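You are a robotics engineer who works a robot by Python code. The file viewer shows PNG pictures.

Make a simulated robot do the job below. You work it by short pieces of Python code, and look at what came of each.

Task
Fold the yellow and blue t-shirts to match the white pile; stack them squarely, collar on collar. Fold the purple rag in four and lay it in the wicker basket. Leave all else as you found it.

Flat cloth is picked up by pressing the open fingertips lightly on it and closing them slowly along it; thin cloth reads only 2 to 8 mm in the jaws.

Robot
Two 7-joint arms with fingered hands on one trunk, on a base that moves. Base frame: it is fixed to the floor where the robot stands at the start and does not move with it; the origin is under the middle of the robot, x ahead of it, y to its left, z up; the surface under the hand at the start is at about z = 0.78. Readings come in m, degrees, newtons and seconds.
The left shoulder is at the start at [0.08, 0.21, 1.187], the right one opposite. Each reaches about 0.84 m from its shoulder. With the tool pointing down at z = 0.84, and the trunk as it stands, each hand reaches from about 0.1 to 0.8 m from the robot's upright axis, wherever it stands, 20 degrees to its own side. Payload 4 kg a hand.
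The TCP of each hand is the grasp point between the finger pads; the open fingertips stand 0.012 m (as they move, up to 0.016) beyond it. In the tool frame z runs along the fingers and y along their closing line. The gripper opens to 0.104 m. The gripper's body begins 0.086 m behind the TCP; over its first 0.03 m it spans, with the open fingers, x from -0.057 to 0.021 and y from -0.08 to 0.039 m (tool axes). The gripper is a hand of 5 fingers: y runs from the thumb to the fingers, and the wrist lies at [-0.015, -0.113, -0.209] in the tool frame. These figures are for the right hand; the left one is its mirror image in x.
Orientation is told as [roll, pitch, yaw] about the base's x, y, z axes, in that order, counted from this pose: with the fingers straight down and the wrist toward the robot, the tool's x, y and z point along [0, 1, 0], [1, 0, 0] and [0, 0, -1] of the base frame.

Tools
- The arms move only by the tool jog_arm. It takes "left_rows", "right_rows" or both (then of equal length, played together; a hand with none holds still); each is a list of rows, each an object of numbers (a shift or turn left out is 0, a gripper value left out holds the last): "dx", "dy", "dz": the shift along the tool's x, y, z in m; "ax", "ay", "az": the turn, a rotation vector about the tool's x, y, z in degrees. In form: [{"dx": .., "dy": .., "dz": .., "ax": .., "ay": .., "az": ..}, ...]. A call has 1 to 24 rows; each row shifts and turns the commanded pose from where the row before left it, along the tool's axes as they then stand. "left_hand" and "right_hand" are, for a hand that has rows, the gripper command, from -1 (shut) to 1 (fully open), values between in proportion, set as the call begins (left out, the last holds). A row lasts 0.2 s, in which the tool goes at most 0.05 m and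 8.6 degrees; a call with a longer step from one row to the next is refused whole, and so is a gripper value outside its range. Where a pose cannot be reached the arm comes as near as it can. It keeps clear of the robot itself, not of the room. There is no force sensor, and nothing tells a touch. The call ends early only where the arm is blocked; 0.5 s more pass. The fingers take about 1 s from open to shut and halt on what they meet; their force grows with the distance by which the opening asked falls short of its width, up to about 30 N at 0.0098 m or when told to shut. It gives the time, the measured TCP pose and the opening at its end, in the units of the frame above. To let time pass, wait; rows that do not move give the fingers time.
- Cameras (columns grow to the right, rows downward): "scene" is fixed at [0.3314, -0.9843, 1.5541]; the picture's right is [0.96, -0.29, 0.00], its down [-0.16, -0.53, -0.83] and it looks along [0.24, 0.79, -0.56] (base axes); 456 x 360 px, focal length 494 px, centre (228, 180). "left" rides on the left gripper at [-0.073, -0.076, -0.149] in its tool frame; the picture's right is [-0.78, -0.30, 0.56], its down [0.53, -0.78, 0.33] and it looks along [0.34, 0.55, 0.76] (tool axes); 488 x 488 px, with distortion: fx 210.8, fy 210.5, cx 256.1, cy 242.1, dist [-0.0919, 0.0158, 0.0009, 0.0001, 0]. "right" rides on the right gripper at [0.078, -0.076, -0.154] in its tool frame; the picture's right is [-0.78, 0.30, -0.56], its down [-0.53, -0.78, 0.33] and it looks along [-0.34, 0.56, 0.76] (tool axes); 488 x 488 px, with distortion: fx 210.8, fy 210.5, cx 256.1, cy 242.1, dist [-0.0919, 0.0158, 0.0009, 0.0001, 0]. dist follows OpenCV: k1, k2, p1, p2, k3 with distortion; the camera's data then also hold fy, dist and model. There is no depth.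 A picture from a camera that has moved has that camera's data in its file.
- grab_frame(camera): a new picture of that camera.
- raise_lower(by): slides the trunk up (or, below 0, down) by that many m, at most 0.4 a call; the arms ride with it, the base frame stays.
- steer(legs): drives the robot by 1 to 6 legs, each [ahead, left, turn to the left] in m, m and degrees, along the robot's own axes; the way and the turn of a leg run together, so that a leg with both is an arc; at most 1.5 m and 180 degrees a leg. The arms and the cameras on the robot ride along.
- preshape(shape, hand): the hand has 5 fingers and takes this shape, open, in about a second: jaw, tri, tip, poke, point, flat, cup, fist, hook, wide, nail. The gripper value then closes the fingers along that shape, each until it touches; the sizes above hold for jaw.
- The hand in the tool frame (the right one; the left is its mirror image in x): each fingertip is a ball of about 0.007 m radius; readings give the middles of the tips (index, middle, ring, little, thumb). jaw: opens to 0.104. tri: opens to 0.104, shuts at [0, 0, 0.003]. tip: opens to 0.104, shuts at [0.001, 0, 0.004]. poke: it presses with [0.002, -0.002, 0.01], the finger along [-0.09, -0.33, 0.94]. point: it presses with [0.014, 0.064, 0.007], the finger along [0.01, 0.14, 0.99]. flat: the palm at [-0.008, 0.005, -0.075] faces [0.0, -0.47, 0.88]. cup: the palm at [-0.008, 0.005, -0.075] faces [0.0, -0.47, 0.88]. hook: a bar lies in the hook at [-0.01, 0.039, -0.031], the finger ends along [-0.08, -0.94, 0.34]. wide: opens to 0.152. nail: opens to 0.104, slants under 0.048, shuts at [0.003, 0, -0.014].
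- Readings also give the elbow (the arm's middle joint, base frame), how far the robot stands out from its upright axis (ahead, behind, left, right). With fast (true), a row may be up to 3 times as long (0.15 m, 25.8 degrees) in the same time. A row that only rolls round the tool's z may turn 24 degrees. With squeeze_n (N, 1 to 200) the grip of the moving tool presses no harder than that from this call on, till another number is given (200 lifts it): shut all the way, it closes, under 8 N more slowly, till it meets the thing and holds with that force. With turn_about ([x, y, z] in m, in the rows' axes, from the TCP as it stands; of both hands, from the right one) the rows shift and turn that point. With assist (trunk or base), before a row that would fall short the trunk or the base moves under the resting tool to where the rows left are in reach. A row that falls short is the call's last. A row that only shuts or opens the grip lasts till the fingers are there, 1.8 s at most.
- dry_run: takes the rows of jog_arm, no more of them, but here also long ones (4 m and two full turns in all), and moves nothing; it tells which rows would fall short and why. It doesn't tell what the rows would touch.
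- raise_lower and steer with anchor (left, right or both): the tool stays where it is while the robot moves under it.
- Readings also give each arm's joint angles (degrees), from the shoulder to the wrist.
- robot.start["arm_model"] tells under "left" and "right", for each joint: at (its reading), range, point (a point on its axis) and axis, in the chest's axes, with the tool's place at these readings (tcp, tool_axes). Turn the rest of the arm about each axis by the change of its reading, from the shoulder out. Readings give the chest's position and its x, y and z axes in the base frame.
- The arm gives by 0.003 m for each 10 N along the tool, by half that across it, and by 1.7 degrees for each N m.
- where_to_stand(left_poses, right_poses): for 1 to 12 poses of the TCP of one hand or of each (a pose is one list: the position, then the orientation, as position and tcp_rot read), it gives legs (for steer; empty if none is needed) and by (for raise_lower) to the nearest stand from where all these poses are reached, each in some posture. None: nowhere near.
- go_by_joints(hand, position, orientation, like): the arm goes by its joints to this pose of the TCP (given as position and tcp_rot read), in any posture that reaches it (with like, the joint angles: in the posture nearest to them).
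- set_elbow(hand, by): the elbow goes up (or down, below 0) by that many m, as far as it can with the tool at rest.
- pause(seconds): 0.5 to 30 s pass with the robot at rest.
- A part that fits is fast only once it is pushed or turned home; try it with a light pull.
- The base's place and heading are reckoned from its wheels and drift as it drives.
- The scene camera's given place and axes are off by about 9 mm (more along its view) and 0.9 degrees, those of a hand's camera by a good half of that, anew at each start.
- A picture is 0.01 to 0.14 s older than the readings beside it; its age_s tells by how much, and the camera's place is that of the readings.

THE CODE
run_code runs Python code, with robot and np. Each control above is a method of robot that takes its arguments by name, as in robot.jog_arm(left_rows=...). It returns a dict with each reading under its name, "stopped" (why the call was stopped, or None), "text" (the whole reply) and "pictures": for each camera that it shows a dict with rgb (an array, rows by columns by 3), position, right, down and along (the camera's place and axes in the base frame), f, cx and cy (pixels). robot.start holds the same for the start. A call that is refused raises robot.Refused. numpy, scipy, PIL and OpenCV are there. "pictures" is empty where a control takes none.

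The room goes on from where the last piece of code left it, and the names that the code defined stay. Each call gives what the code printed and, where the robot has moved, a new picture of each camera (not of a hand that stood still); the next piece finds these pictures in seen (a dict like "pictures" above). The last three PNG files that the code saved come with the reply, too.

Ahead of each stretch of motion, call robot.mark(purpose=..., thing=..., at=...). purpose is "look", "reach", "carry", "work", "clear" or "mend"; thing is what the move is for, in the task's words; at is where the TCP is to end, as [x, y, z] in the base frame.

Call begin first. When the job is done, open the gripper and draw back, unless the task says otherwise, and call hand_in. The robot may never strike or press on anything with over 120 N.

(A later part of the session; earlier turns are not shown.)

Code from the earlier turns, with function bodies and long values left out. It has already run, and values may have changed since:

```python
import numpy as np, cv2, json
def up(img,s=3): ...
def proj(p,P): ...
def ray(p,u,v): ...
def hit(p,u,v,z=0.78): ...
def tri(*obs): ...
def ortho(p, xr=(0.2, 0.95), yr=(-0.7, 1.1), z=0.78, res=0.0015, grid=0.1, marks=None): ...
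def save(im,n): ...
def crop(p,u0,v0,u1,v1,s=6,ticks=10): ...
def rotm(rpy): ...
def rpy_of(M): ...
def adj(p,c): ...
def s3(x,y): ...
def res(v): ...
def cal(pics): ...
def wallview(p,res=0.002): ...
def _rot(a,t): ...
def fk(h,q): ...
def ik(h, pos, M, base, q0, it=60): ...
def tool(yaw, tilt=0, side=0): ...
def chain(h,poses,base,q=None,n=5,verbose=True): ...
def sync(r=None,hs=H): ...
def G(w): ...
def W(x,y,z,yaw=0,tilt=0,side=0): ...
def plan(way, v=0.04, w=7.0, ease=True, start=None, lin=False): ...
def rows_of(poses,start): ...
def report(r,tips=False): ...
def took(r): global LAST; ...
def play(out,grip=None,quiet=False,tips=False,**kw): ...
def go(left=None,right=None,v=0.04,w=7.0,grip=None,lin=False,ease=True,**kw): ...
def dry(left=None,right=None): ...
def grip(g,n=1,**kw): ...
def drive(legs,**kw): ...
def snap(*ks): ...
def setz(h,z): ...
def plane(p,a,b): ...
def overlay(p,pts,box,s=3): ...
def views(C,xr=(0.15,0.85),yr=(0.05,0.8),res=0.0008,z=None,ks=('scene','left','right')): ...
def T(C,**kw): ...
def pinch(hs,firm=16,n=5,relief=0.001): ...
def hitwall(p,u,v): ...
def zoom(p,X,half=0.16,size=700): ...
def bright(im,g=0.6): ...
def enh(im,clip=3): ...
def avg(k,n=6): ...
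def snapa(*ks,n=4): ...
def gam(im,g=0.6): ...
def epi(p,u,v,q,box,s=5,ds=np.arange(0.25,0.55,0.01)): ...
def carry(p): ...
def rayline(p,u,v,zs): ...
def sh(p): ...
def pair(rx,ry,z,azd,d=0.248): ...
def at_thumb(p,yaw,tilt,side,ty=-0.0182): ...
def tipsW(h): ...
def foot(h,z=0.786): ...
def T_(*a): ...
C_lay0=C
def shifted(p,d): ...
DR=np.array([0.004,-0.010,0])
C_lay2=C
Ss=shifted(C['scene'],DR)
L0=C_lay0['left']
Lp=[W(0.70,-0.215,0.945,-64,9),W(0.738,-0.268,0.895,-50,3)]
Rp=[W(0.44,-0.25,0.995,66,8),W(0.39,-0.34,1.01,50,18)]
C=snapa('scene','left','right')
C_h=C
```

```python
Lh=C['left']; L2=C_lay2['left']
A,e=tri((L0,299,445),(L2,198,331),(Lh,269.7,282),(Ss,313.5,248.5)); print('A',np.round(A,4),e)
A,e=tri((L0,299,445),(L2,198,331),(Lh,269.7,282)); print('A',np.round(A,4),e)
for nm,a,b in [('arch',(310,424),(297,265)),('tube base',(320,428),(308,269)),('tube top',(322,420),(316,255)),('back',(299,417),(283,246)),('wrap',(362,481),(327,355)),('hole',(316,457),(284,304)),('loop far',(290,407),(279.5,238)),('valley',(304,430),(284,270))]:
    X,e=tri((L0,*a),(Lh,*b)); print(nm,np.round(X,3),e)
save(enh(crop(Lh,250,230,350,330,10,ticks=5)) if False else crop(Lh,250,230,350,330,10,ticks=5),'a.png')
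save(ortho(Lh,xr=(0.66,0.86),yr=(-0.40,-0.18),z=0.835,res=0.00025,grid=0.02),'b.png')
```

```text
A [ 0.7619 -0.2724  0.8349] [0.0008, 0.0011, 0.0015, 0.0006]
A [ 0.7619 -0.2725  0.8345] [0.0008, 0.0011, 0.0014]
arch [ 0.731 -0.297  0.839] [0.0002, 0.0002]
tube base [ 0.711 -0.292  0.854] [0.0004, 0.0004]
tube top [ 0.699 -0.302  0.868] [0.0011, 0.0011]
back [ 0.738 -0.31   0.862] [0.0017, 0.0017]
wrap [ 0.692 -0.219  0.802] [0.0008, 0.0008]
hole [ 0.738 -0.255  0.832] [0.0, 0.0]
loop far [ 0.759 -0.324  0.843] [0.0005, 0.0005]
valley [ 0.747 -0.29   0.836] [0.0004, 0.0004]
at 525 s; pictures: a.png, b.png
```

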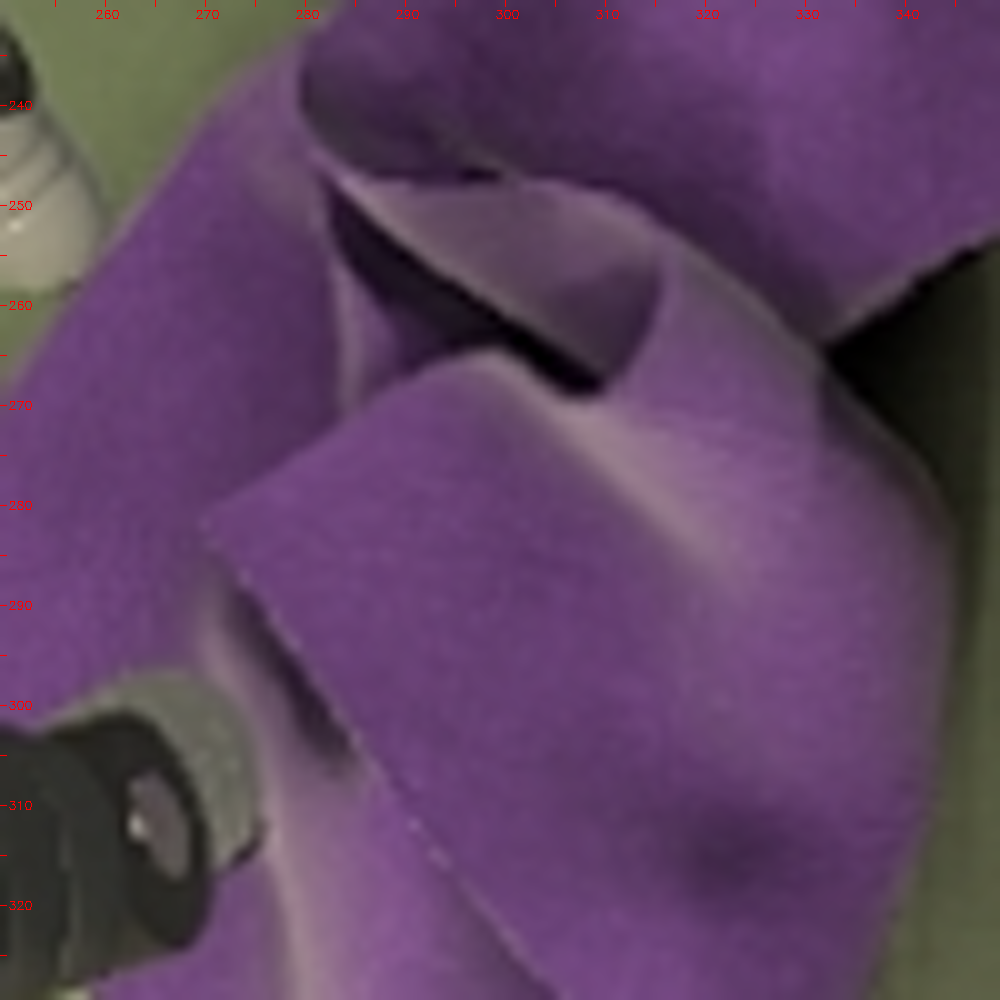

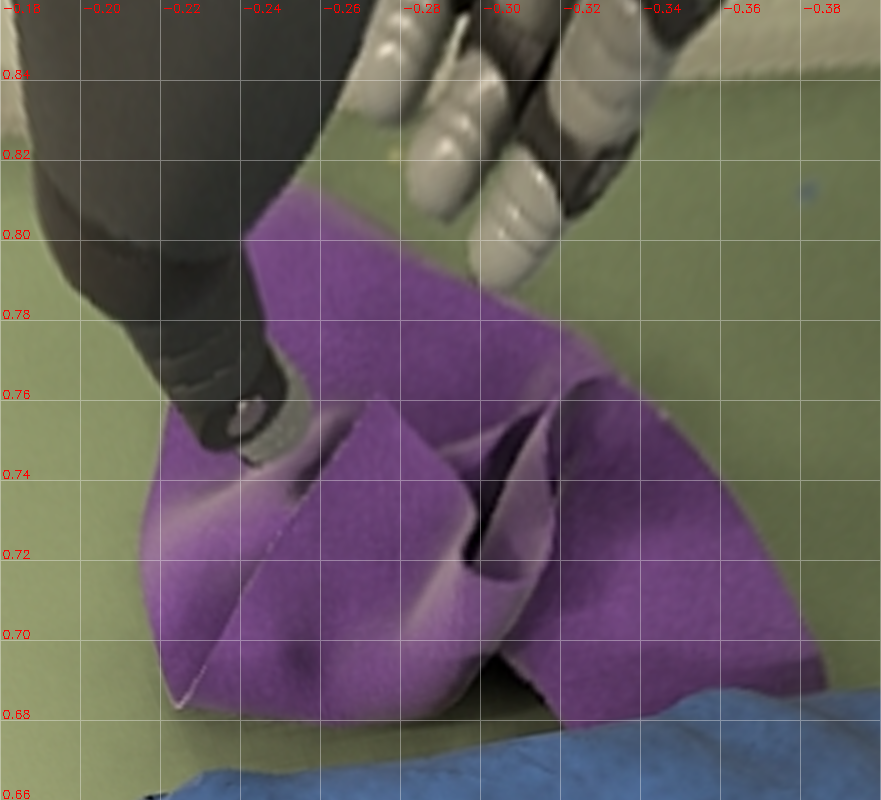

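```python
Lp=[W(0.742,-0.270,0.872,-24,5),W(0.745,-0.270,0.852,-11,6),W(0.745,-0.270,0.841,-10,6)]
dry(Lp,None)
robot.mark(purpose='reach',thing='purple rag',at=[0.745,-0.27,0.841])
go(Lp,None,v=0.012,w=7,tips=True)
C=snapa('scene','left')
save(crop(C['scene'],260,200,360,310,9),'a.png')
save(crop(C['left'],200,220,340,360,7,ticks=10),'b.png')
print(np.round(tipsW('left'),4))
```

```text
every row is in reach
left fingertips at the last pose, as now bent (base frame): [[0.769, -0.28, 0.839], [0.772, -0.263, 0.839], [0.775, -0.247, 0.844], [0.779, -0.232, 0.856], [0.72, -0.265, 0.835]]
t=527.5 stop=None base=[0.042, -0.3821, 0.4] chest z=1.1881
 l pos=[0.7454, -0.2692, 0.8405] rot=[-0.2, -6.0, -10.1] open=0.0352 err_mm=[ 0.4  0.8 -0.5] 0.2deg elb=[0.328, -0.156, 0.975] q=[2, 48, -20, 52, 12, -55, 4]
   tips=[[-0.0062, 0.0254, 0.0044], [0.0116, 0.0249, 0.0044], [0.0271, 0.0262, 0.0003], [0.0431, 0.028, -0.0119], [-0.0005, -0.026, 0.0032]] z=[0.8388 0.8387 0.8428 0.8551 0.8346]
 r pos=[0.3904, -0.3398, 1.0104] rot=[-0.1, -17.9, 49.9] open=0.0266 err_mm=[0.4 0.2 0.4] 0.2deg elb=[0.324, -0.738, 1.024] q=[32, 58, -79, 133, 36, -76, 38]
   tips=[[0.0063, 0.0199, 0.0038], [-0.0108, 0.0197, 0.0044], [-0.0267, 0.0205, -0.0004], [-0.043, 0.0228, -0.0128], [0.0001, -0.0218, 0.0029]] z=[1.0129 1.0123 1.0171 1.0297 1.0009]
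[[ 0.7696 -0.2798  0.8388]
 [ 0.7723 -0.2622  0.8387]
 [ 0.7758 -0.2471  0.8428]
 [ 0.7792 -0.2314  0.8551]
 [ 0.7202 -0.2652  0.8346]]
at 527 s; pictures: scene, left, a.png, b.png
```

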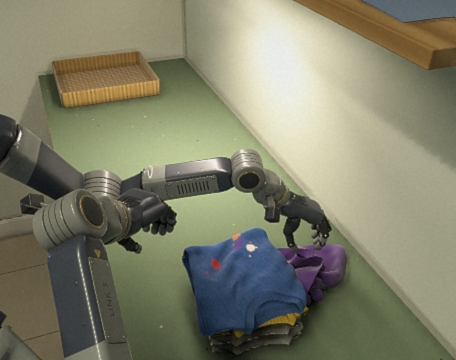

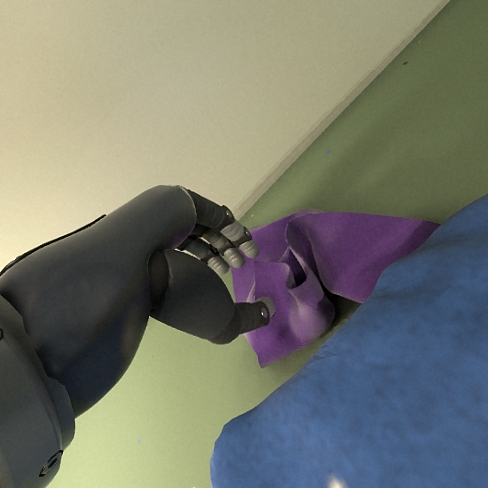

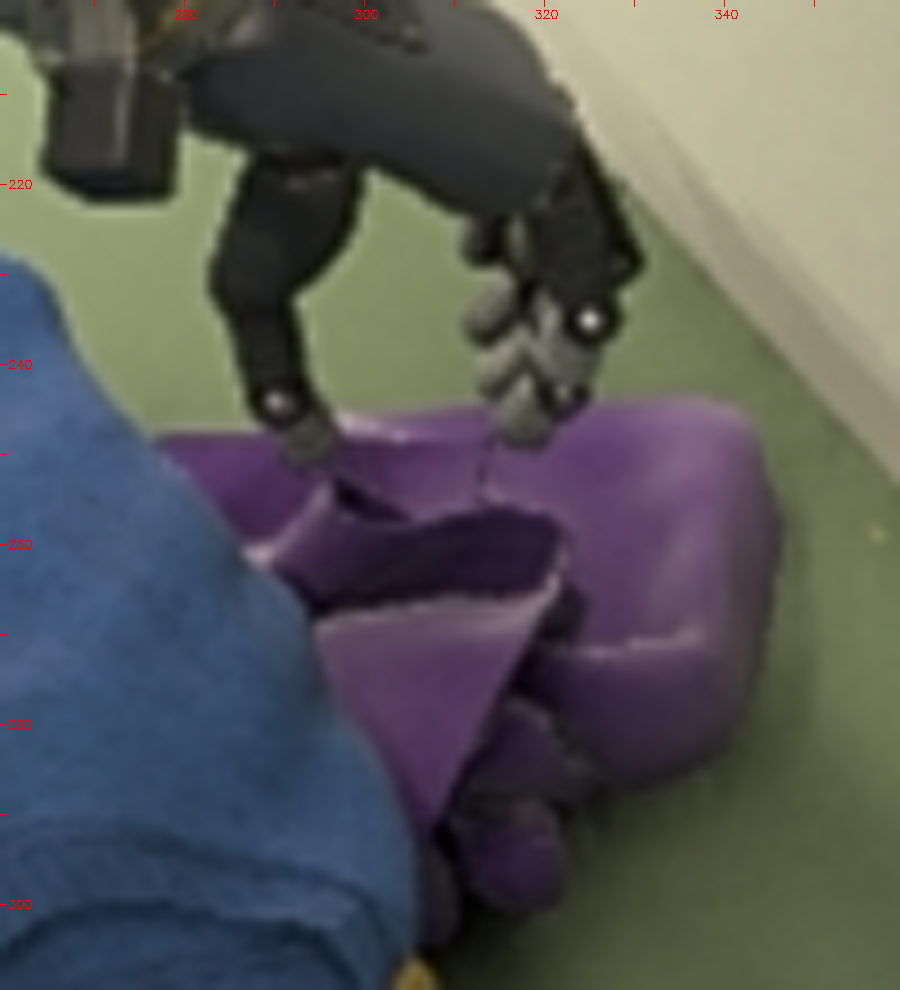

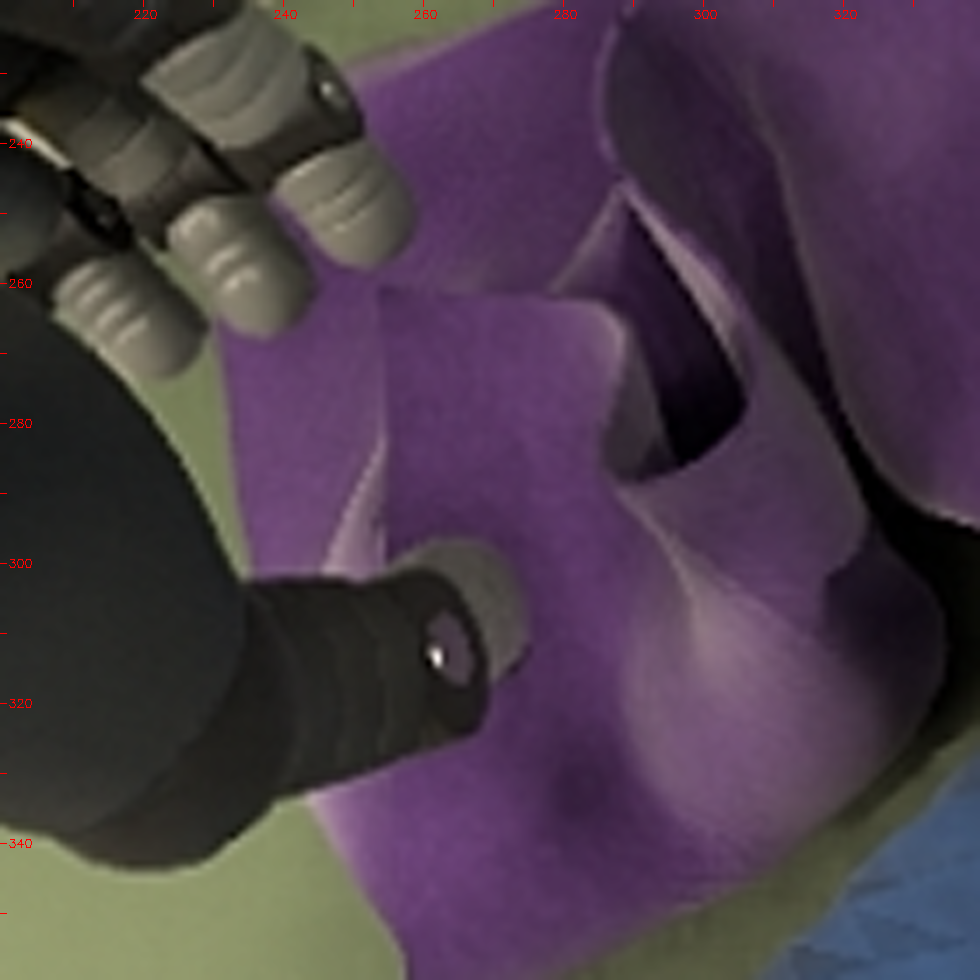

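```python
Ln=C['left']; Sn=shifted(C['scene'],DR)
print('A',tri((Ln,254,260.5),(Sn,314.2,246.5)))
print('A old proj',proj(Ln,np.array([0.7619,-0.2724,0.8349])))
t=tipsW('left'); print(np.round(proj(Ln,t),1)); print(np.round(proj(Sn,t),1))
# lobe ridge points
print('ridge start',tri((Ln,288.5,246),(Lh,283,246)),tri((Ln,278.5,261),(Lh,284,270)))
d=np.abs(C['scene']['rgb'].astype(float)-C_h['scene']['rgb'].astype(float))
save(np.hstack([crop(C_h['scene'],280,235,350,285,8,ticks=0),crop(C['scene'],280,235,350,285,8,ticks=0)]),'a.png')
```

```text
A (array([ 0.75801683, -0.27867418,  0.84449534]), [0.0029, 0.0029])
A old proj [250.95524639 263.98001518]
[[251.2 251.3]
 [236.6 261.7]
 [221.4 267.7]
 [199.8 271.4]
 [263.8 307.7]]
[[318.3 248.9]
 [315.9 243.6]
 [314.7 237.5]
 [313.7 228.6]
 [294.4 250.2]]
ridge start (array([ 0.74299078, -0.31172434,  0.84994524]), [0.0038, 0.0038]) (array([ 0.75436081, -0.29229017,  0.82273029]), [0.0007, 0.0007])
at 527 s; pictures: a.png
```

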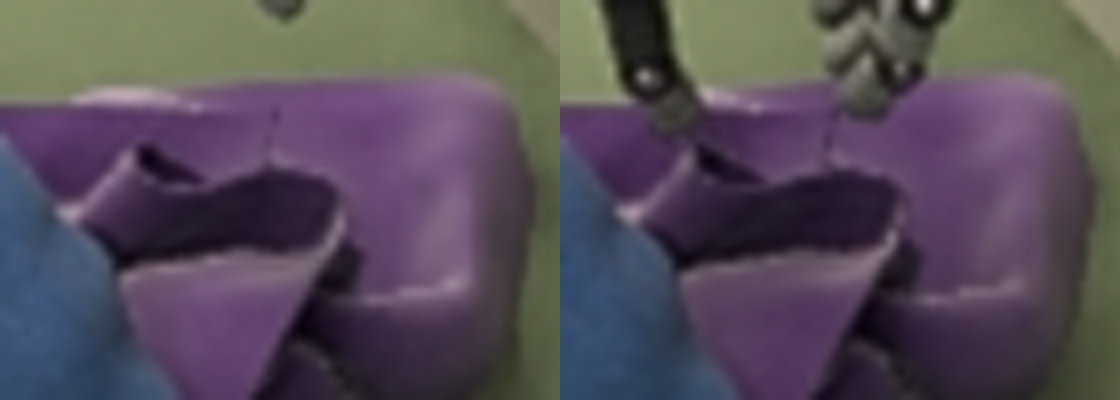

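```python
P=W(0.744,-0.272,0.838,-10,3)
play({'left':[P]*7},{'left':0},squeeze_n=7.5,tips=True)
C=snapa('scene','left')
save(crop(C['scene'],260,200,360,310,9),'a.png')
save(crop(C['left'],200,220,340,360,7,ticks=10),'b.png')
```

```text
t=529.4 stop=None base=[0.042, -0.3821, 0.4] chest z=1.1881
 l pos=[0.7439, -0.2714, 0.8382] rot=[0.2, -3.2, -10.1] open=0.0 err_mm=[-0.1  0.6  0.2] 0.3deg elb=[0.336, -0.159, 0.983] q=[1, 50, -20, 50, 12, -58, 4]
   tips=[[-0.0073, 0.0022, 0.0046], [0.0106, -0.0005, 0.0053], [0.0269, -0.0003, 0.0005], [0.0429, 0.0015, -0.0121], [-0.0002, -0.0067, 0.0038]] z=[0.8337 0.8329 0.8378 0.8505 0.834 ]
 r pos=[0.3904, -0.3399, 1.0104] rot=[-0.1, -17.9, 49.9] open=0.0266 err_mm=[0.4 0.1 0.4] 0.2deg elb=[0.324, -0.738, 1.024] q=[32, 58, -79, 133, 36, -76, 38]
   tips=[[0.0063, 0.0199, 0.0038], [-0.0108, 0.0197, 0.0044], [-0.0267, 0.0205, -0.0004], [-0.043, 0.0228, -0.0128], [0.0001, -0.0218, 0.0029]] z=[1.0129 1.0123 1.0171 1.0297 1.0009]
at 531 s; pictures: scene, left, a.png, b.png
```

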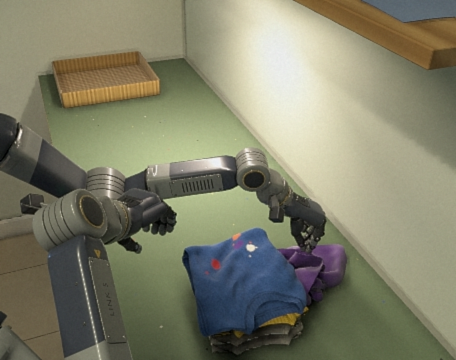

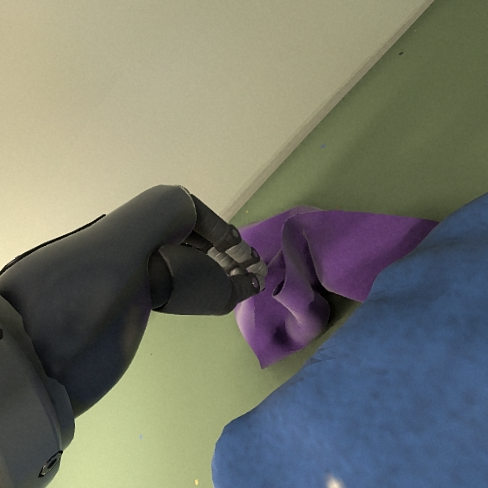

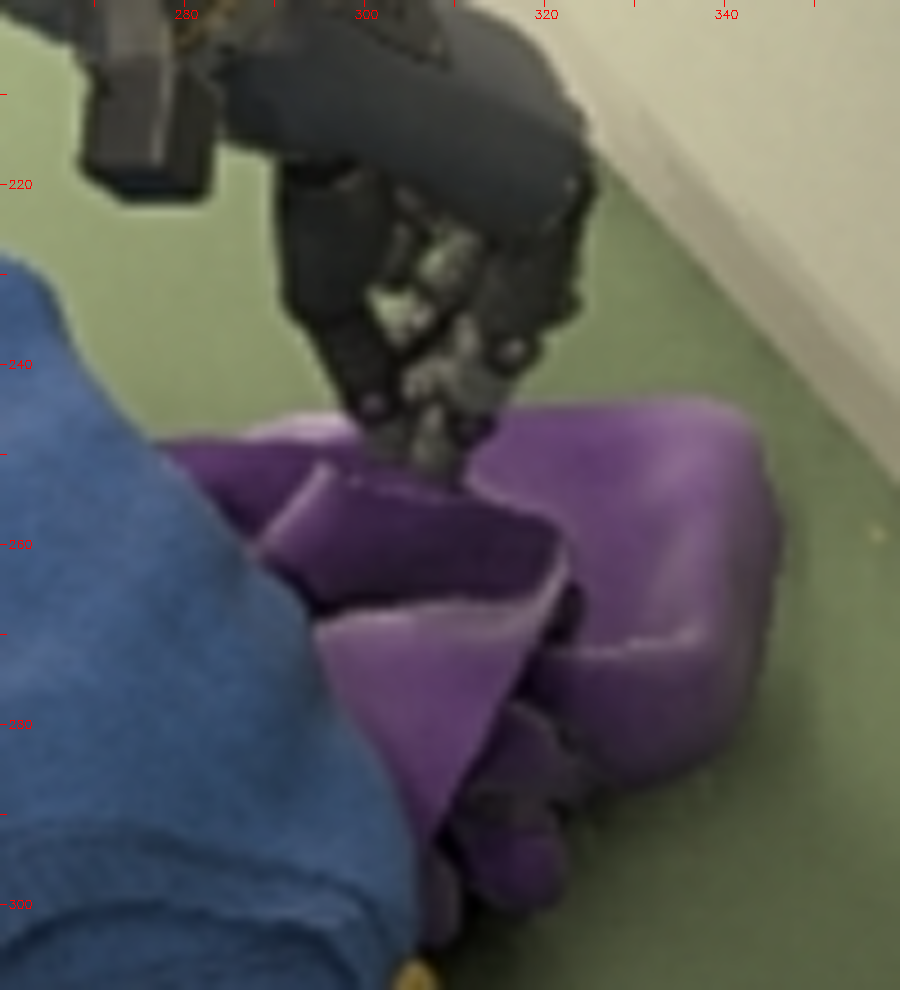

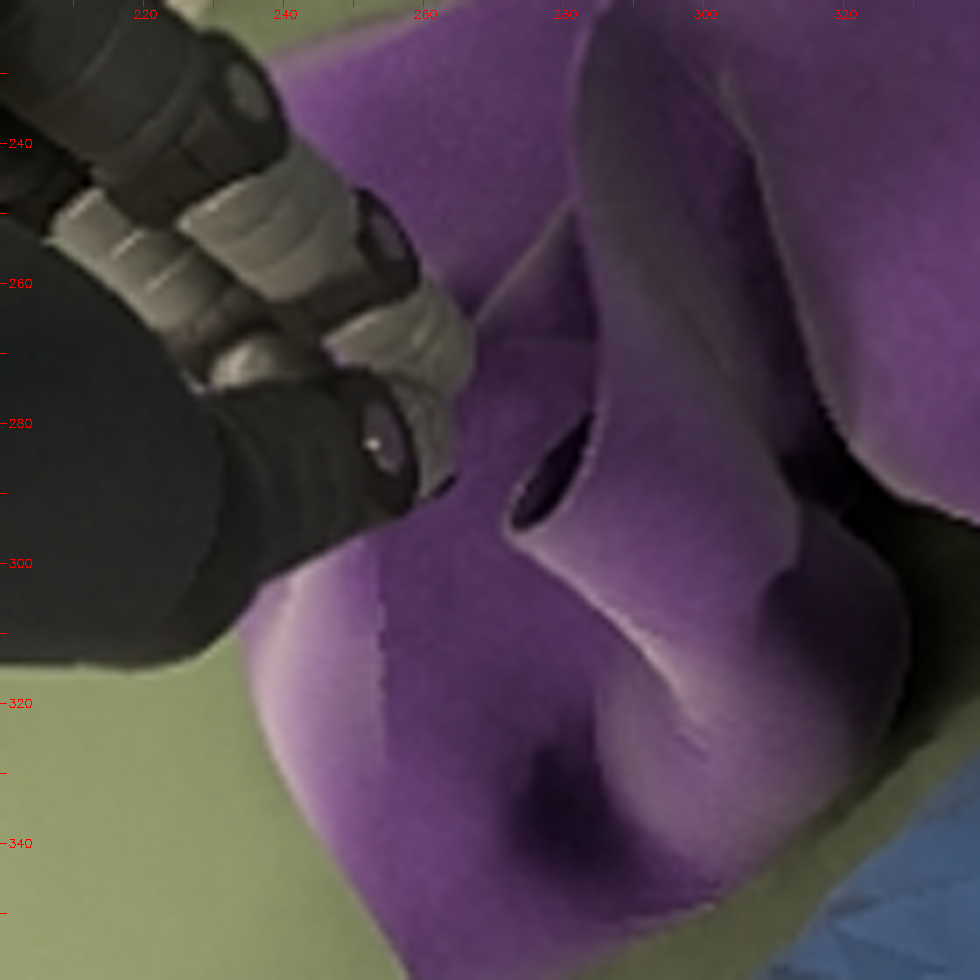

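```python
robot.mark(purpose='carry',thing='purple rag',at=[0.742,-0.268,0.865])
go([W(0.742,-0.268,0.865,-12,4)],None,v=0.012,w=7,tips=True)
C=snapa('scene','left')
save(crop(C['scene'],260,200,360,310,9),'a.png')
save(crop(C['left'],200,220,360,380,6,ticks=10),'b.png')
```

```text
t=532.0 stop=None base=[0.042, -0.3821, 0.4] chest z=1.1881
 l pos=[0.7423, -0.267, 0.8646] rot=[0.1, -4.2, -11.7] open=0.0 err_mm=[ 0.3  1.  -0.4] 0.4deg elb=[0.337, -0.154, 0.984] q=[2, 51, -20, 54, 14, -61, 2]
   tips=[[-0.0058, 0.0021, 0.0042], [0.0108, 0.0018, 0.0039], [0.0271, 0.0047, -0.0001], [0.044, 0.0064, -0.0122], [0.0008, -0.0054, 0.0027]] z=[0.8606 0.8609 0.8651 0.8773 0.8615]
 r pos=[0.3904, -0.3398, 1.0104] rot=[-0.1, -17.9, 49.9] open=0.0266 err_mm=[0.4 0.2 0.4] 0.2deg elb=[0.324, -0.738, 1.024] q=[32, 58, -79, 133, 36, -76, 38]
   tips=[[0.0063, 0.0199, 0.0038], [-0.0108, 0.0197, 0.0044], [-0.0267, 0.0205, -0.0004], [-0.043, 0.0228, -0.0128], [0.0001, -0.0218, 0.0029]] z=[1.0129 1.0123 1.0171 1.0297 1.0009]
at 537 s; pictures: scene, left, a.png, b.png
```

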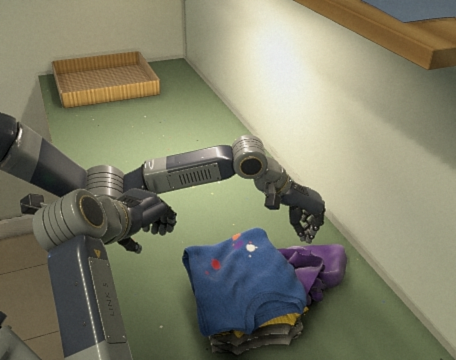

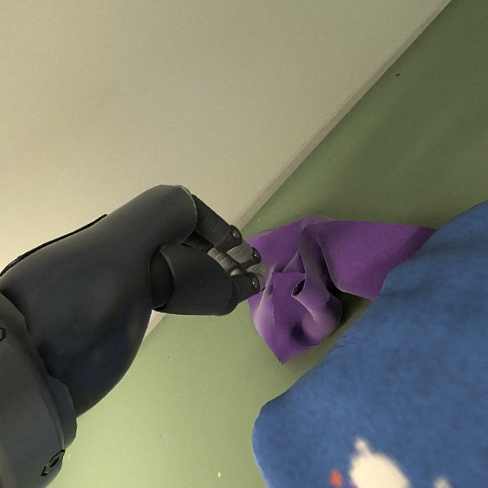

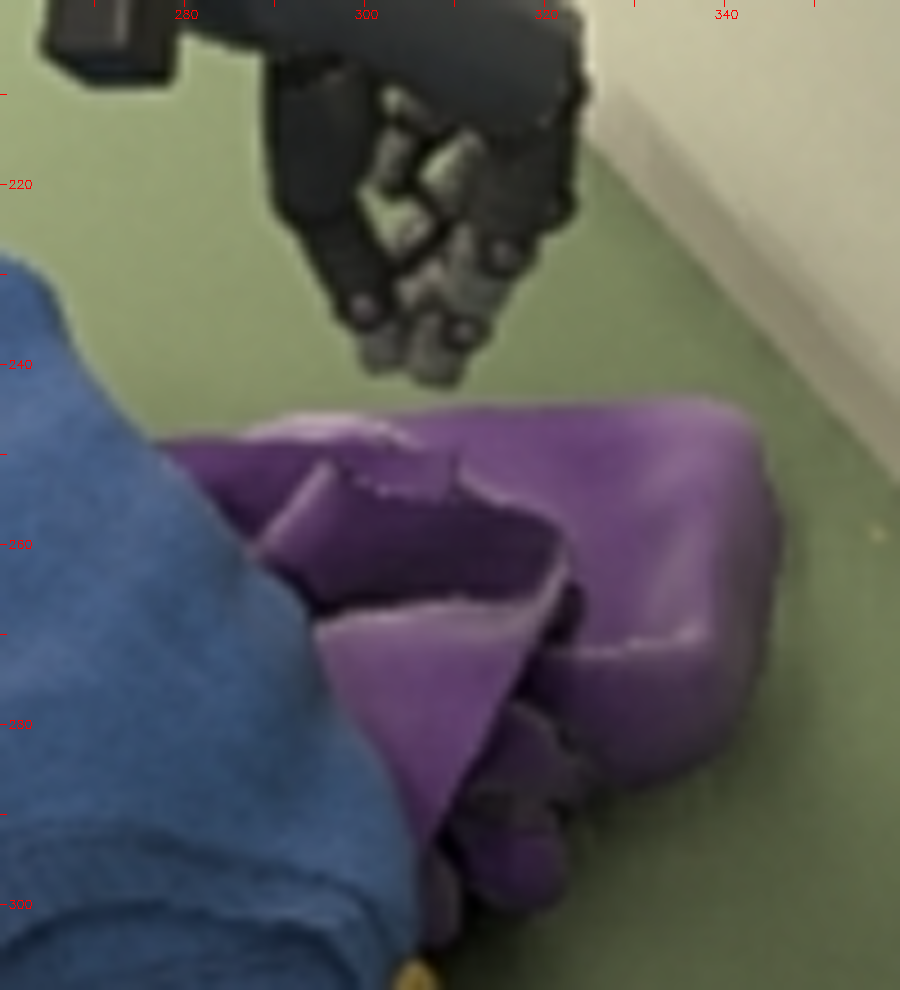

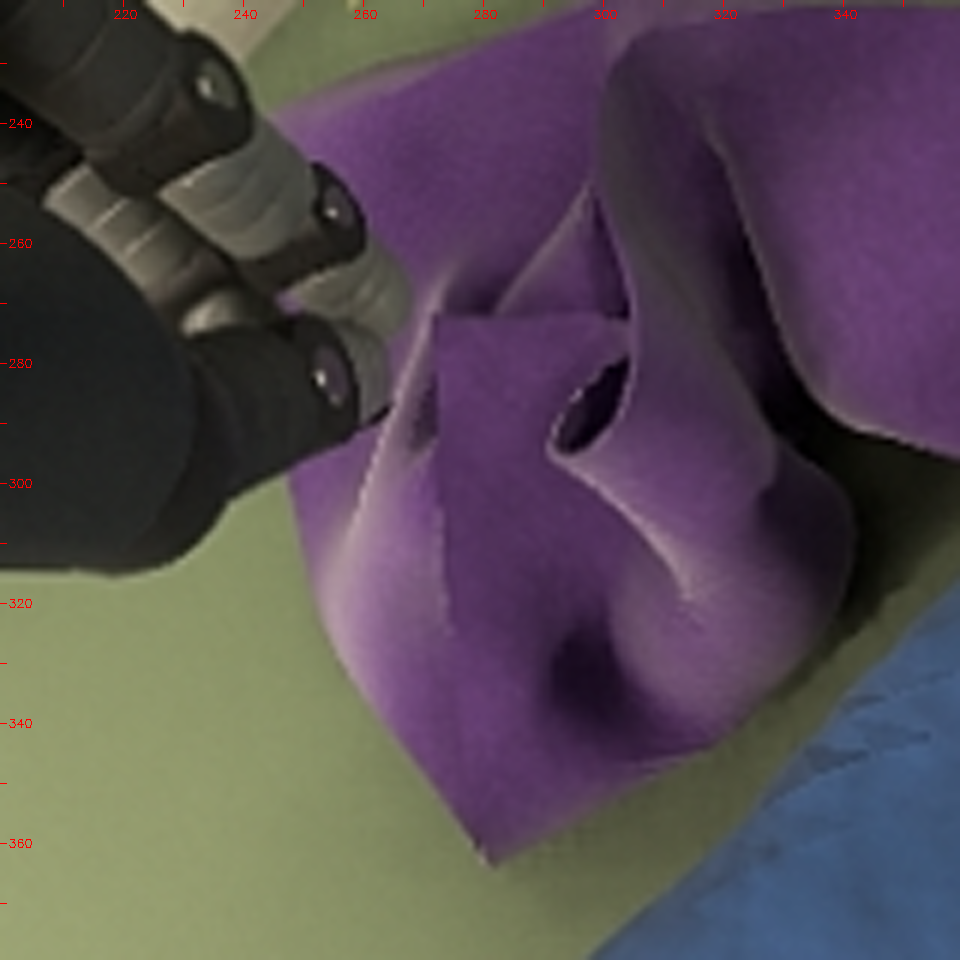

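```python
Lm=C['left']; Sm=shifted(C['scene'],DR)
print('A',tri((Lm,272,272),(Sm,310,249.5)))
for z in (0.825,0.83,0.835,0.84): print(z,np.round(hit(Lm,272,272,z=z),4),np.round(proj(Sm,hit(Lm,272,272,z=z)),1))
print('tube',tri((Lm,291,294),(Sm,295.5,251)))
save(ortho(Lm,xr=(0.66,0.84),yr=(-0.38,-0.20),z=0.832,res=0.0002,grid=0.02),'b.png')
im=crop(C['scene'],285,238,330,270,22,ticks=5); save(np.clip((im.astype(float)-40)*2.0,0,255).astype(np.uint8),'a.png')
```

```text
A (array([ 0.75125113, -0.27648248,  0.83832245]), [0.0005, 0.0005])
0.825 [ 0.7594 -0.2726  0.825 ] [311.8 252.4]
0.83 [ 0.7562 -0.2741  0.83  ] [311.  251.4]
0.835 [ 0.7529 -0.2756  0.835 ] [310.2 250.4]
0.84 [ 0.7496 -0.2771  0.84  ] [309.3 249.4]
tube (array([ 0.71445147, -0.28371098,  0.85025759]), [0.0011, 0.0011])
at 537 s; pictures: b.png, a.png
```

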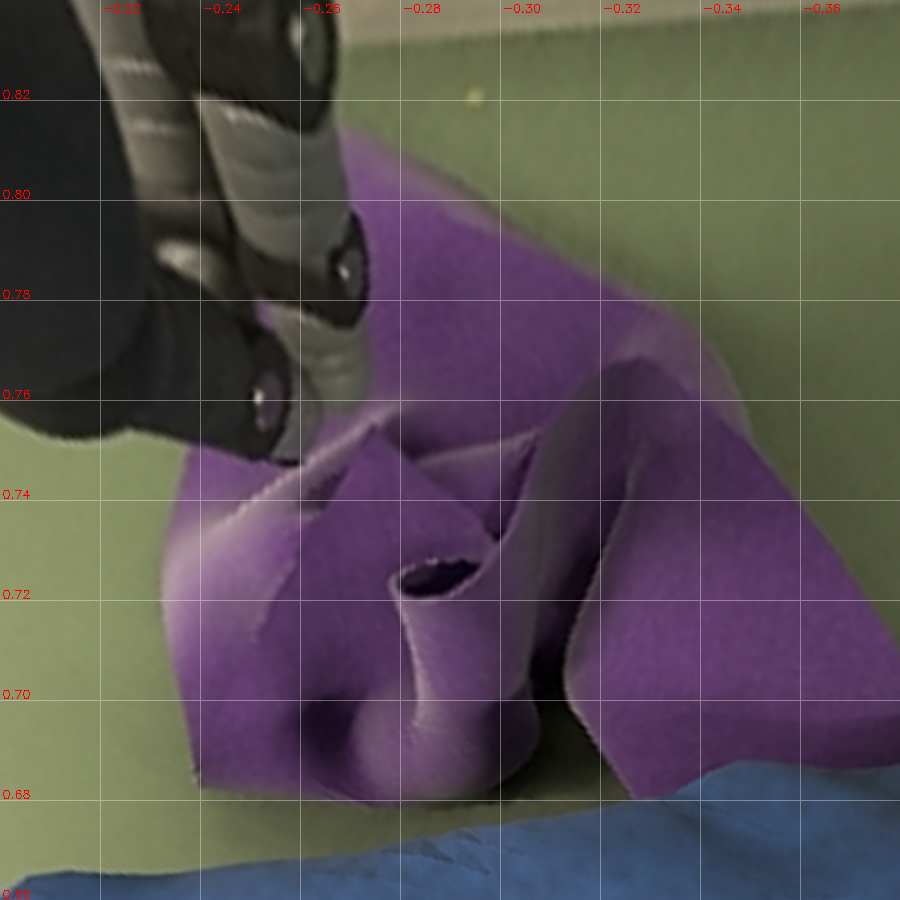

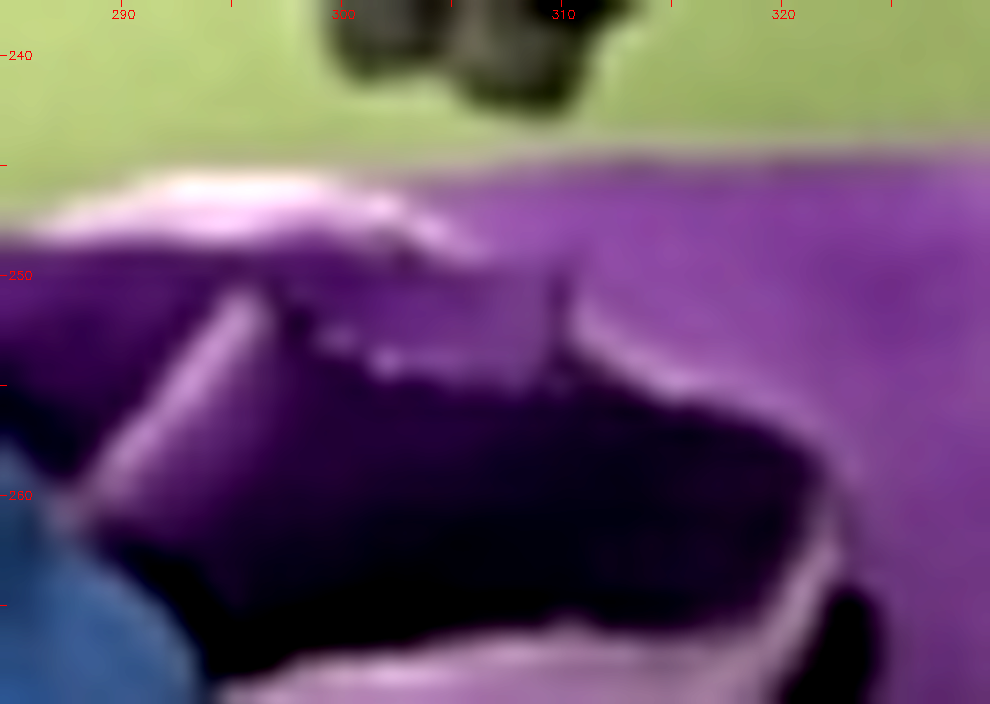

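```python
Lp=[W(0.744,-0.272,0.860,-12,-10),W(0.743,-0.274,0.848,-12,-16),W(0.742,-0.274,0.837,-12,-17)]
dry(Lp,None)
robot.mark(purpose='mend',thing='purple rag',at=[0.742,-0.274,0.837])
go(Lp,None,v=0.008,w=5,grip={'left':0.036},tips=True)
C=snapa('scene','left')
save(crop(C['scene'],260,200,360,310,9),'a.png')
save(crop(C['left'],200,220,340,360,7,ticks=10),'b.png')
print(np.round(tipsW('left'),4))
```

```text
every row is in reach
left fingertips at the last pose, as now bent (base frame): [[0.743, -0.281, 0.831], [0.746, -0.263, 0.832], [0.751, -0.248, 0.836], [0.76, -0.233, 0.847], [0.738, -0.272, 0.835]]
t=542.3 stop=None base=[0.042, -0.3821, 0.4] chest z=1.1881
 l pos=[0.742, -0.2736, 0.8366] rot=[0.1, 16.9, -12.0] open=0.0344 err_mm=[ 0.   0.4 -0.4] 0.1deg elb=[0.4, -0.196, 1.09] q=[-7, 74, -18, 9, 18, -63, -3]
   tips=[[-0.0063, 0.0255, 0.0047], [0.0106, 0.0252, 0.0045], [0.0272, 0.0252, -0.0003], [0.0427, 0.0277, -0.0123], [0.0001, -0.0254, 0.0031]] z=[0.8247 0.825  0.8296 0.8404 0.841 ]
 r pos=[0.3904, -0.34, 1.0104] rot=[-0.1, -17.9, 49.9] open=0.0266 err_mm=[0.4 0.  0.4] 0.2deg elb=[0.324, -0.738, 1.024] q=[32, 58, -79, 134, 36, -76, 38]
   tips=[[0.0063, 0.0199, 0.0038], [-0.0108, 0.0197, 0.0044], [-0.0267, 0.0205, -0.0004], [-0.043, 0.0228, -0.0128], [0.0001, -0.0218, 0.0029]] z=[1.0129 1.0123 1.0171 1.0297 1.0009]
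[[ 0.7632 -0.2845  0.8247]
 [ 0.7665 -0.268   0.825 ]
 [ 0.7713 -0.252   0.8296]
 [ 0.7803 -0.2381  0.8404]
 [ 0.7174 -0.2683  0.841 ]]
at 542 s; pictures: scene, left, a.png, b.png
```

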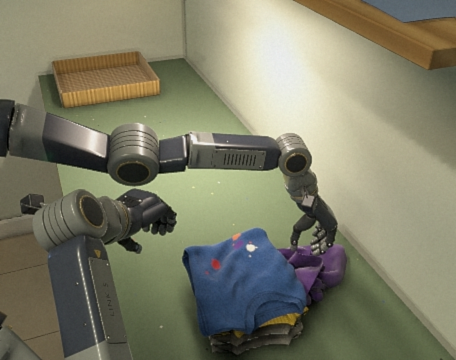

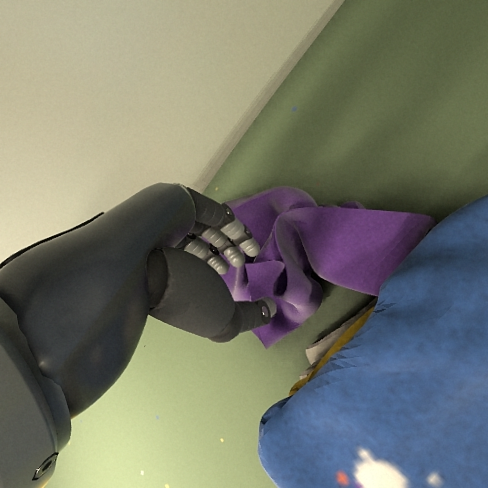

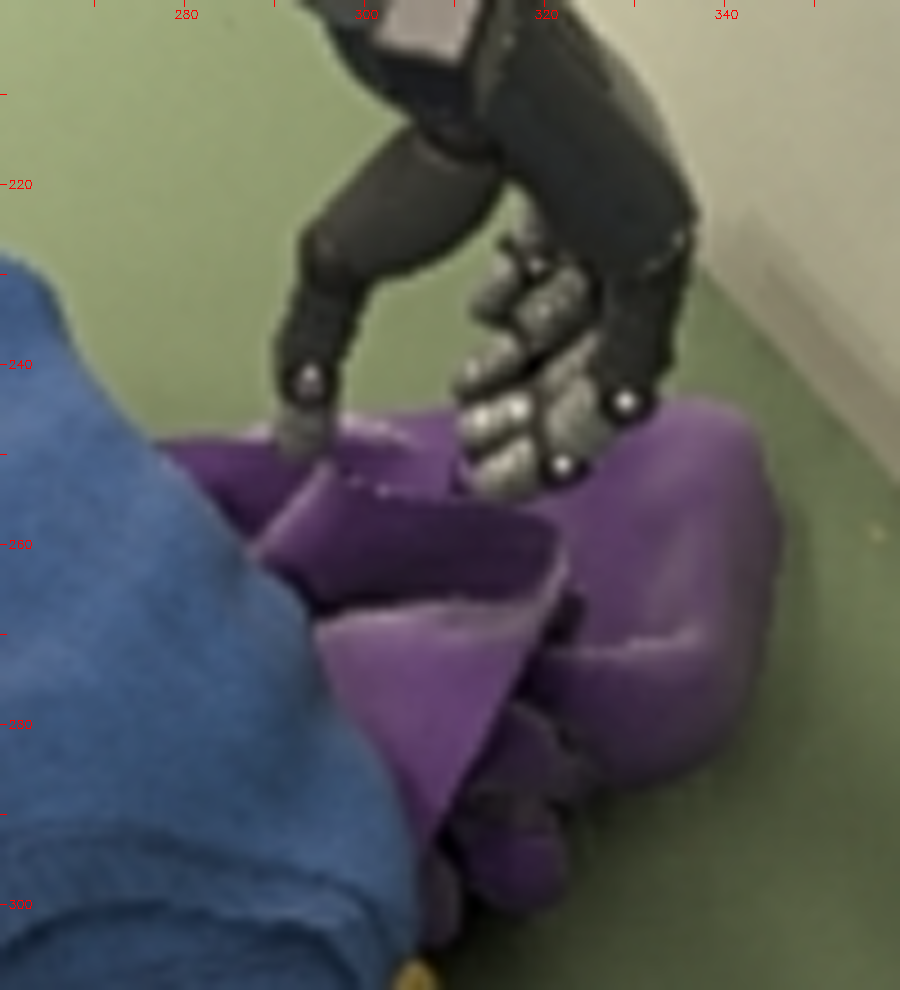

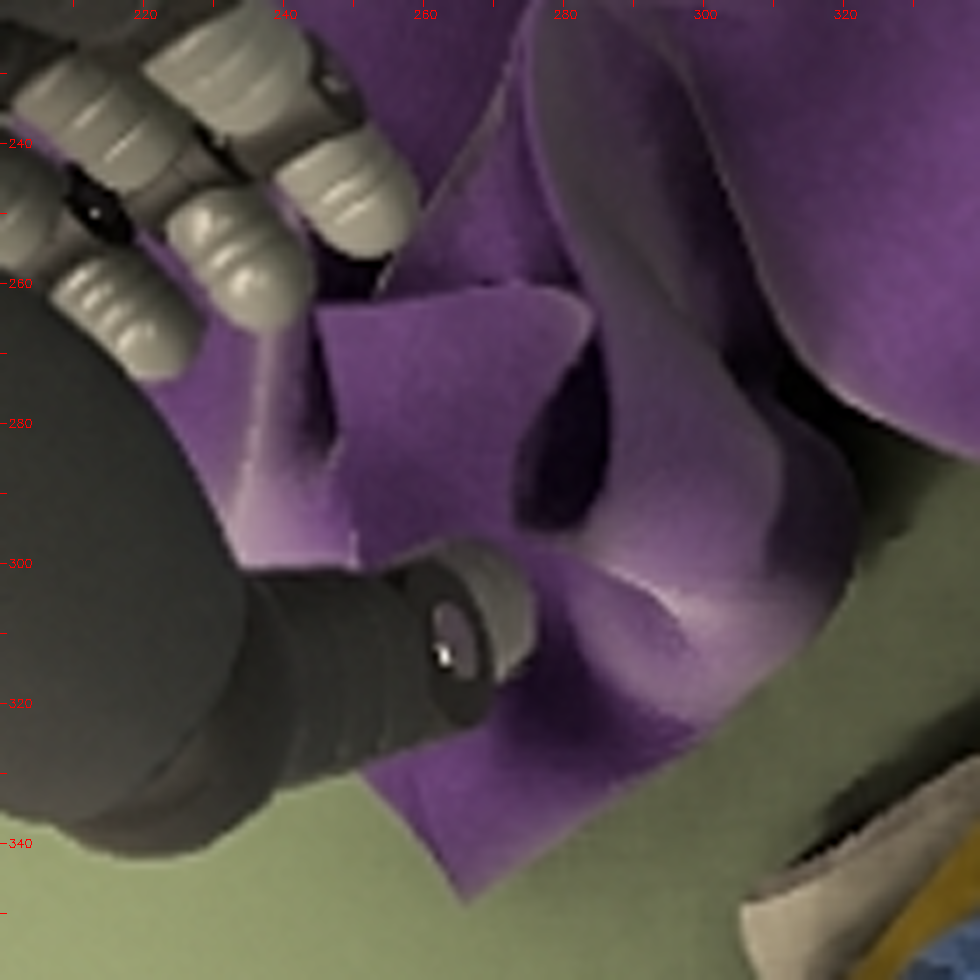

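```python
rows=[W(0.739,-0.274,0.837,-12,-17),W(0.736,-0.274,0.837,-12,-17)]+[W(0.734,-0.274,0.838,-12,-17)]*5
play({'left':rows},{'left':0},squeeze_n=7.5,tips=True)
C=snapa('scene','left')
save(crop(C['scene'],260,200,360,310,9),'a.png')
save(crop(C['left'],200,220,340,360,7,ticks=10),'b.png')
```

```text
t=544.1 stop=None base=[0.042, -0.3821, 0.4] chest z=1.1881
 l pos=[0.734, -0.2737, 0.8383] rot=[0.0, 16.9, -12.0] open=0.0 err_mm=[0.  0.3 0.3] 0.1deg elb=[0.393, -0.189, 1.07] q=[-6, 70, -18, 17, 18, -67, -2]
   tips=[[-0.006, 0.0052, 0.0055], [0.0111, 0.0014, 0.004], [0.0278, 0.0, 0.0006], [0.0426, 0.0026, -0.0121], [0.0003, -0.0044, 0.003]] z=[0.8315 0.8341 0.8377 0.8491 0.8367]
 r pos=[0.3904, -0.3399, 1.0104] rot=[-0.1, -17.9, 49.9] open=0.0266 err_mm=[0.4 0.1 0.4] 0.2deg elb=[0.324, -0.738, 1.024] q=[32, 58, -79, 134, 36, -76, 38]
   tips=[[0.0063, 0.0199, 0.0038], [-0.0108, 0.0197, 0.0044], [-0.0267, 0.0205, -0.0004], [-0.043, 0.0228, -0.0128], [0.0001, -0.0218, 0.0029]] z=[1.0129 1.0123 1.0171 1.0297 1.0009]
at 544 s; pictures: scene, left, a.png, b.png
```

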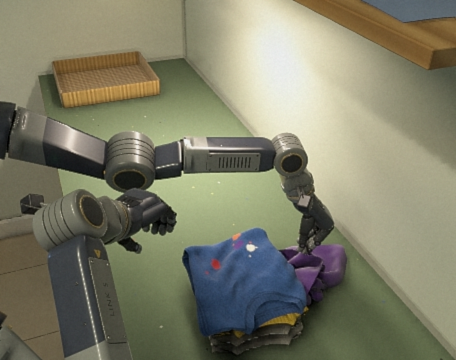

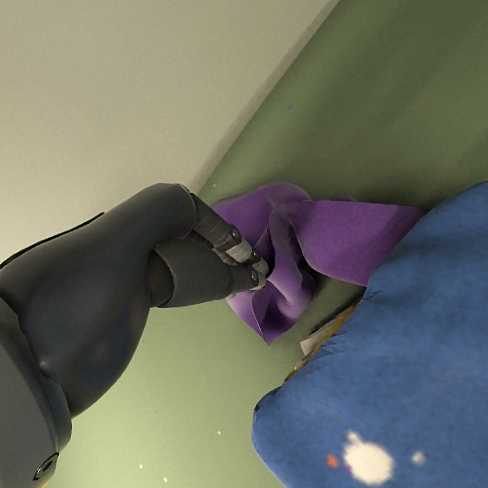

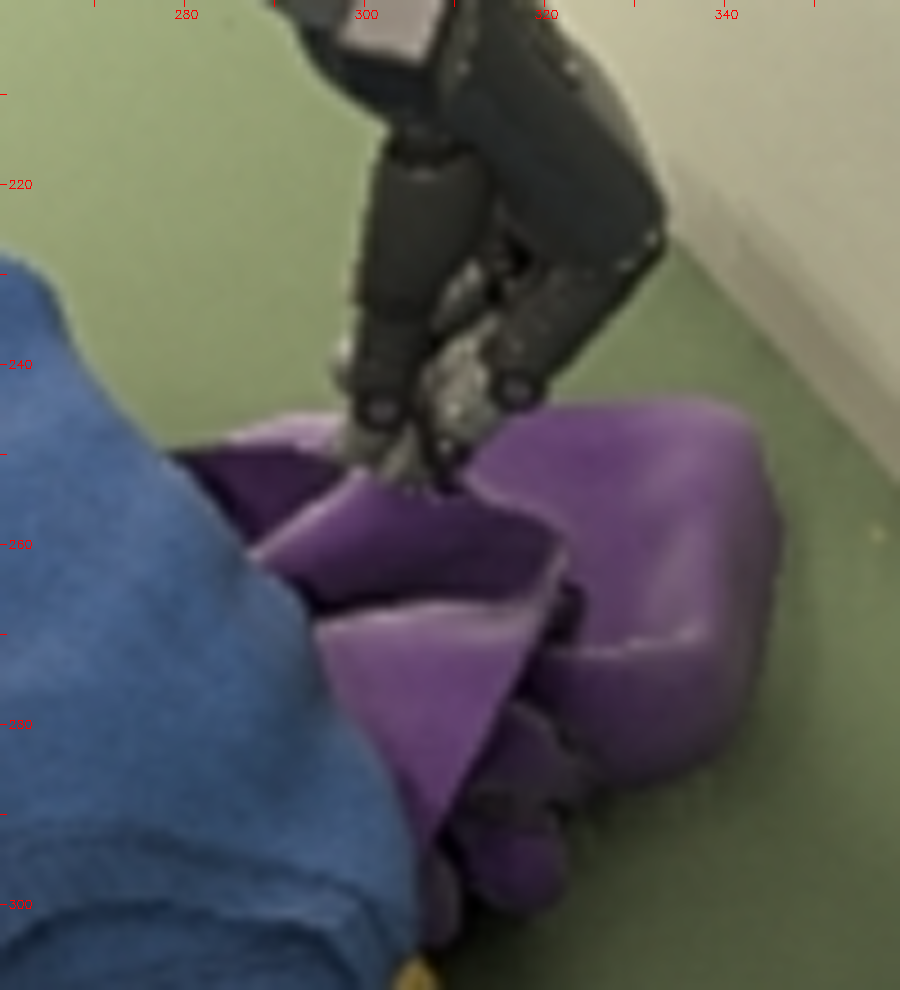

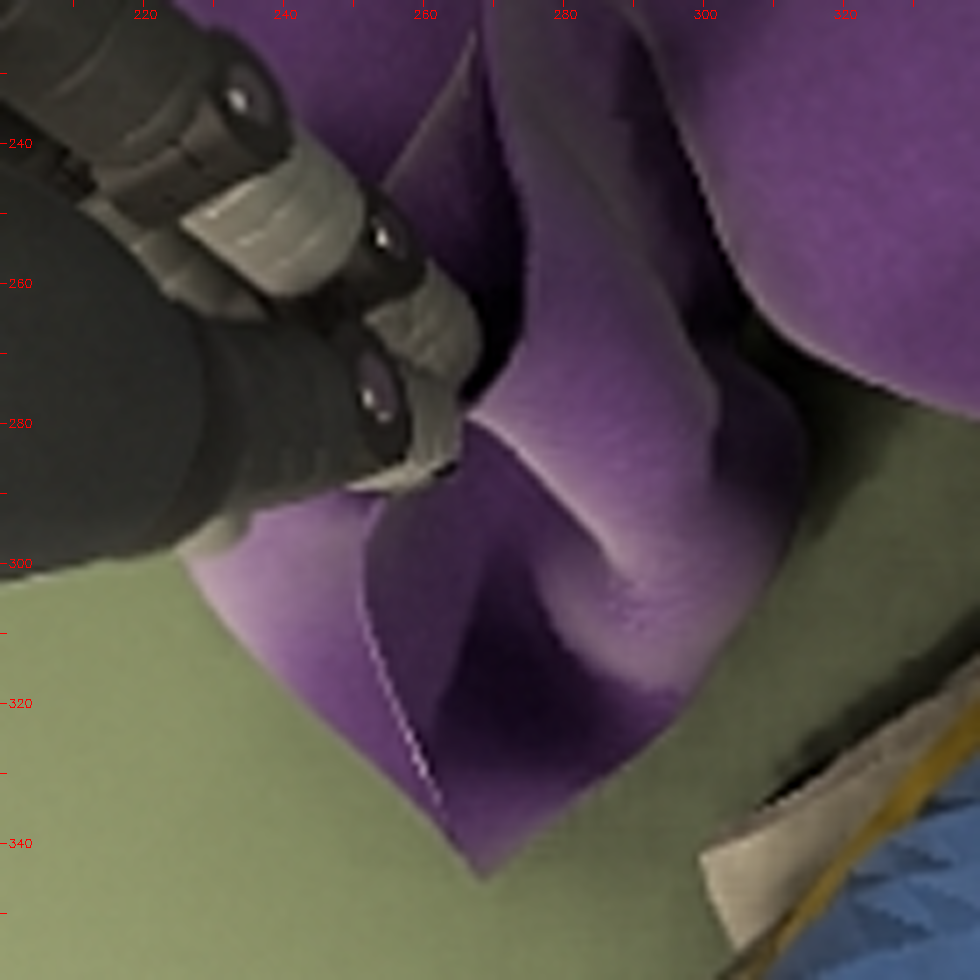

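```python
robot.mark(purpose='carry',thing='purple rag',at=[0.734,-0.268,0.87])
go([W(0.734,-0.268,0.87,-18,-8)],None,v=0.012,w=7,tips=True)
C=snapa('scene','left')
save(crop(C['scene'],260,200,360,310,9),'a.png')
save(crop(C['left'],200,200,360,380,6,ticks=10),'b.png')
```

```text
t=546.3 stop=None base=[0.042, -0.3821, 0.4] chest z=1.1881
 l pos=[0.7338, -0.2677, 0.8702] rot=[-0.1, 8.0, -17.9] open=0.0 err_mm=[-0.2  0.3  0.2] 0.2deg elb=[0.37, -0.164, 1.026] q=[0, 61, -18, 40, 19, -70, -7]
   tips=[[-0.006, 0.0052, 0.0055], [0.0108, 0.0016, 0.0033], [0.0276, 0.0042, 0.0014], [0.0436, 0.0068, -0.0121], [0.0008, -0.0042, 0.0035]] z=[0.864  0.8667 0.8682 0.8812 0.8673]
 r pos=[0.3904, -0.3399, 1.0104] rot=[-0.1, -17.9, 49.9] open=0.0266 err_mm=[0.4 0.1 0.4] 0.2deg elb=[0.324, -0.738, 1.024] q=[32, 58, -79, 134, 36, -76, 38]
   tips=[[0.0063, 0.0199, 0.0038], [-0.0108, 0.0197, 0.0044], [-0.0267, 0.0205, -0.0004], [-0.043, 0.0228, -0.0128], [0.0001, -0.0218, 0.0029]] z=[1.0129 1.0123 1.0171 1.0297 1.0009]
at 552 s; pictures: scene, left, a.png, b.png
```

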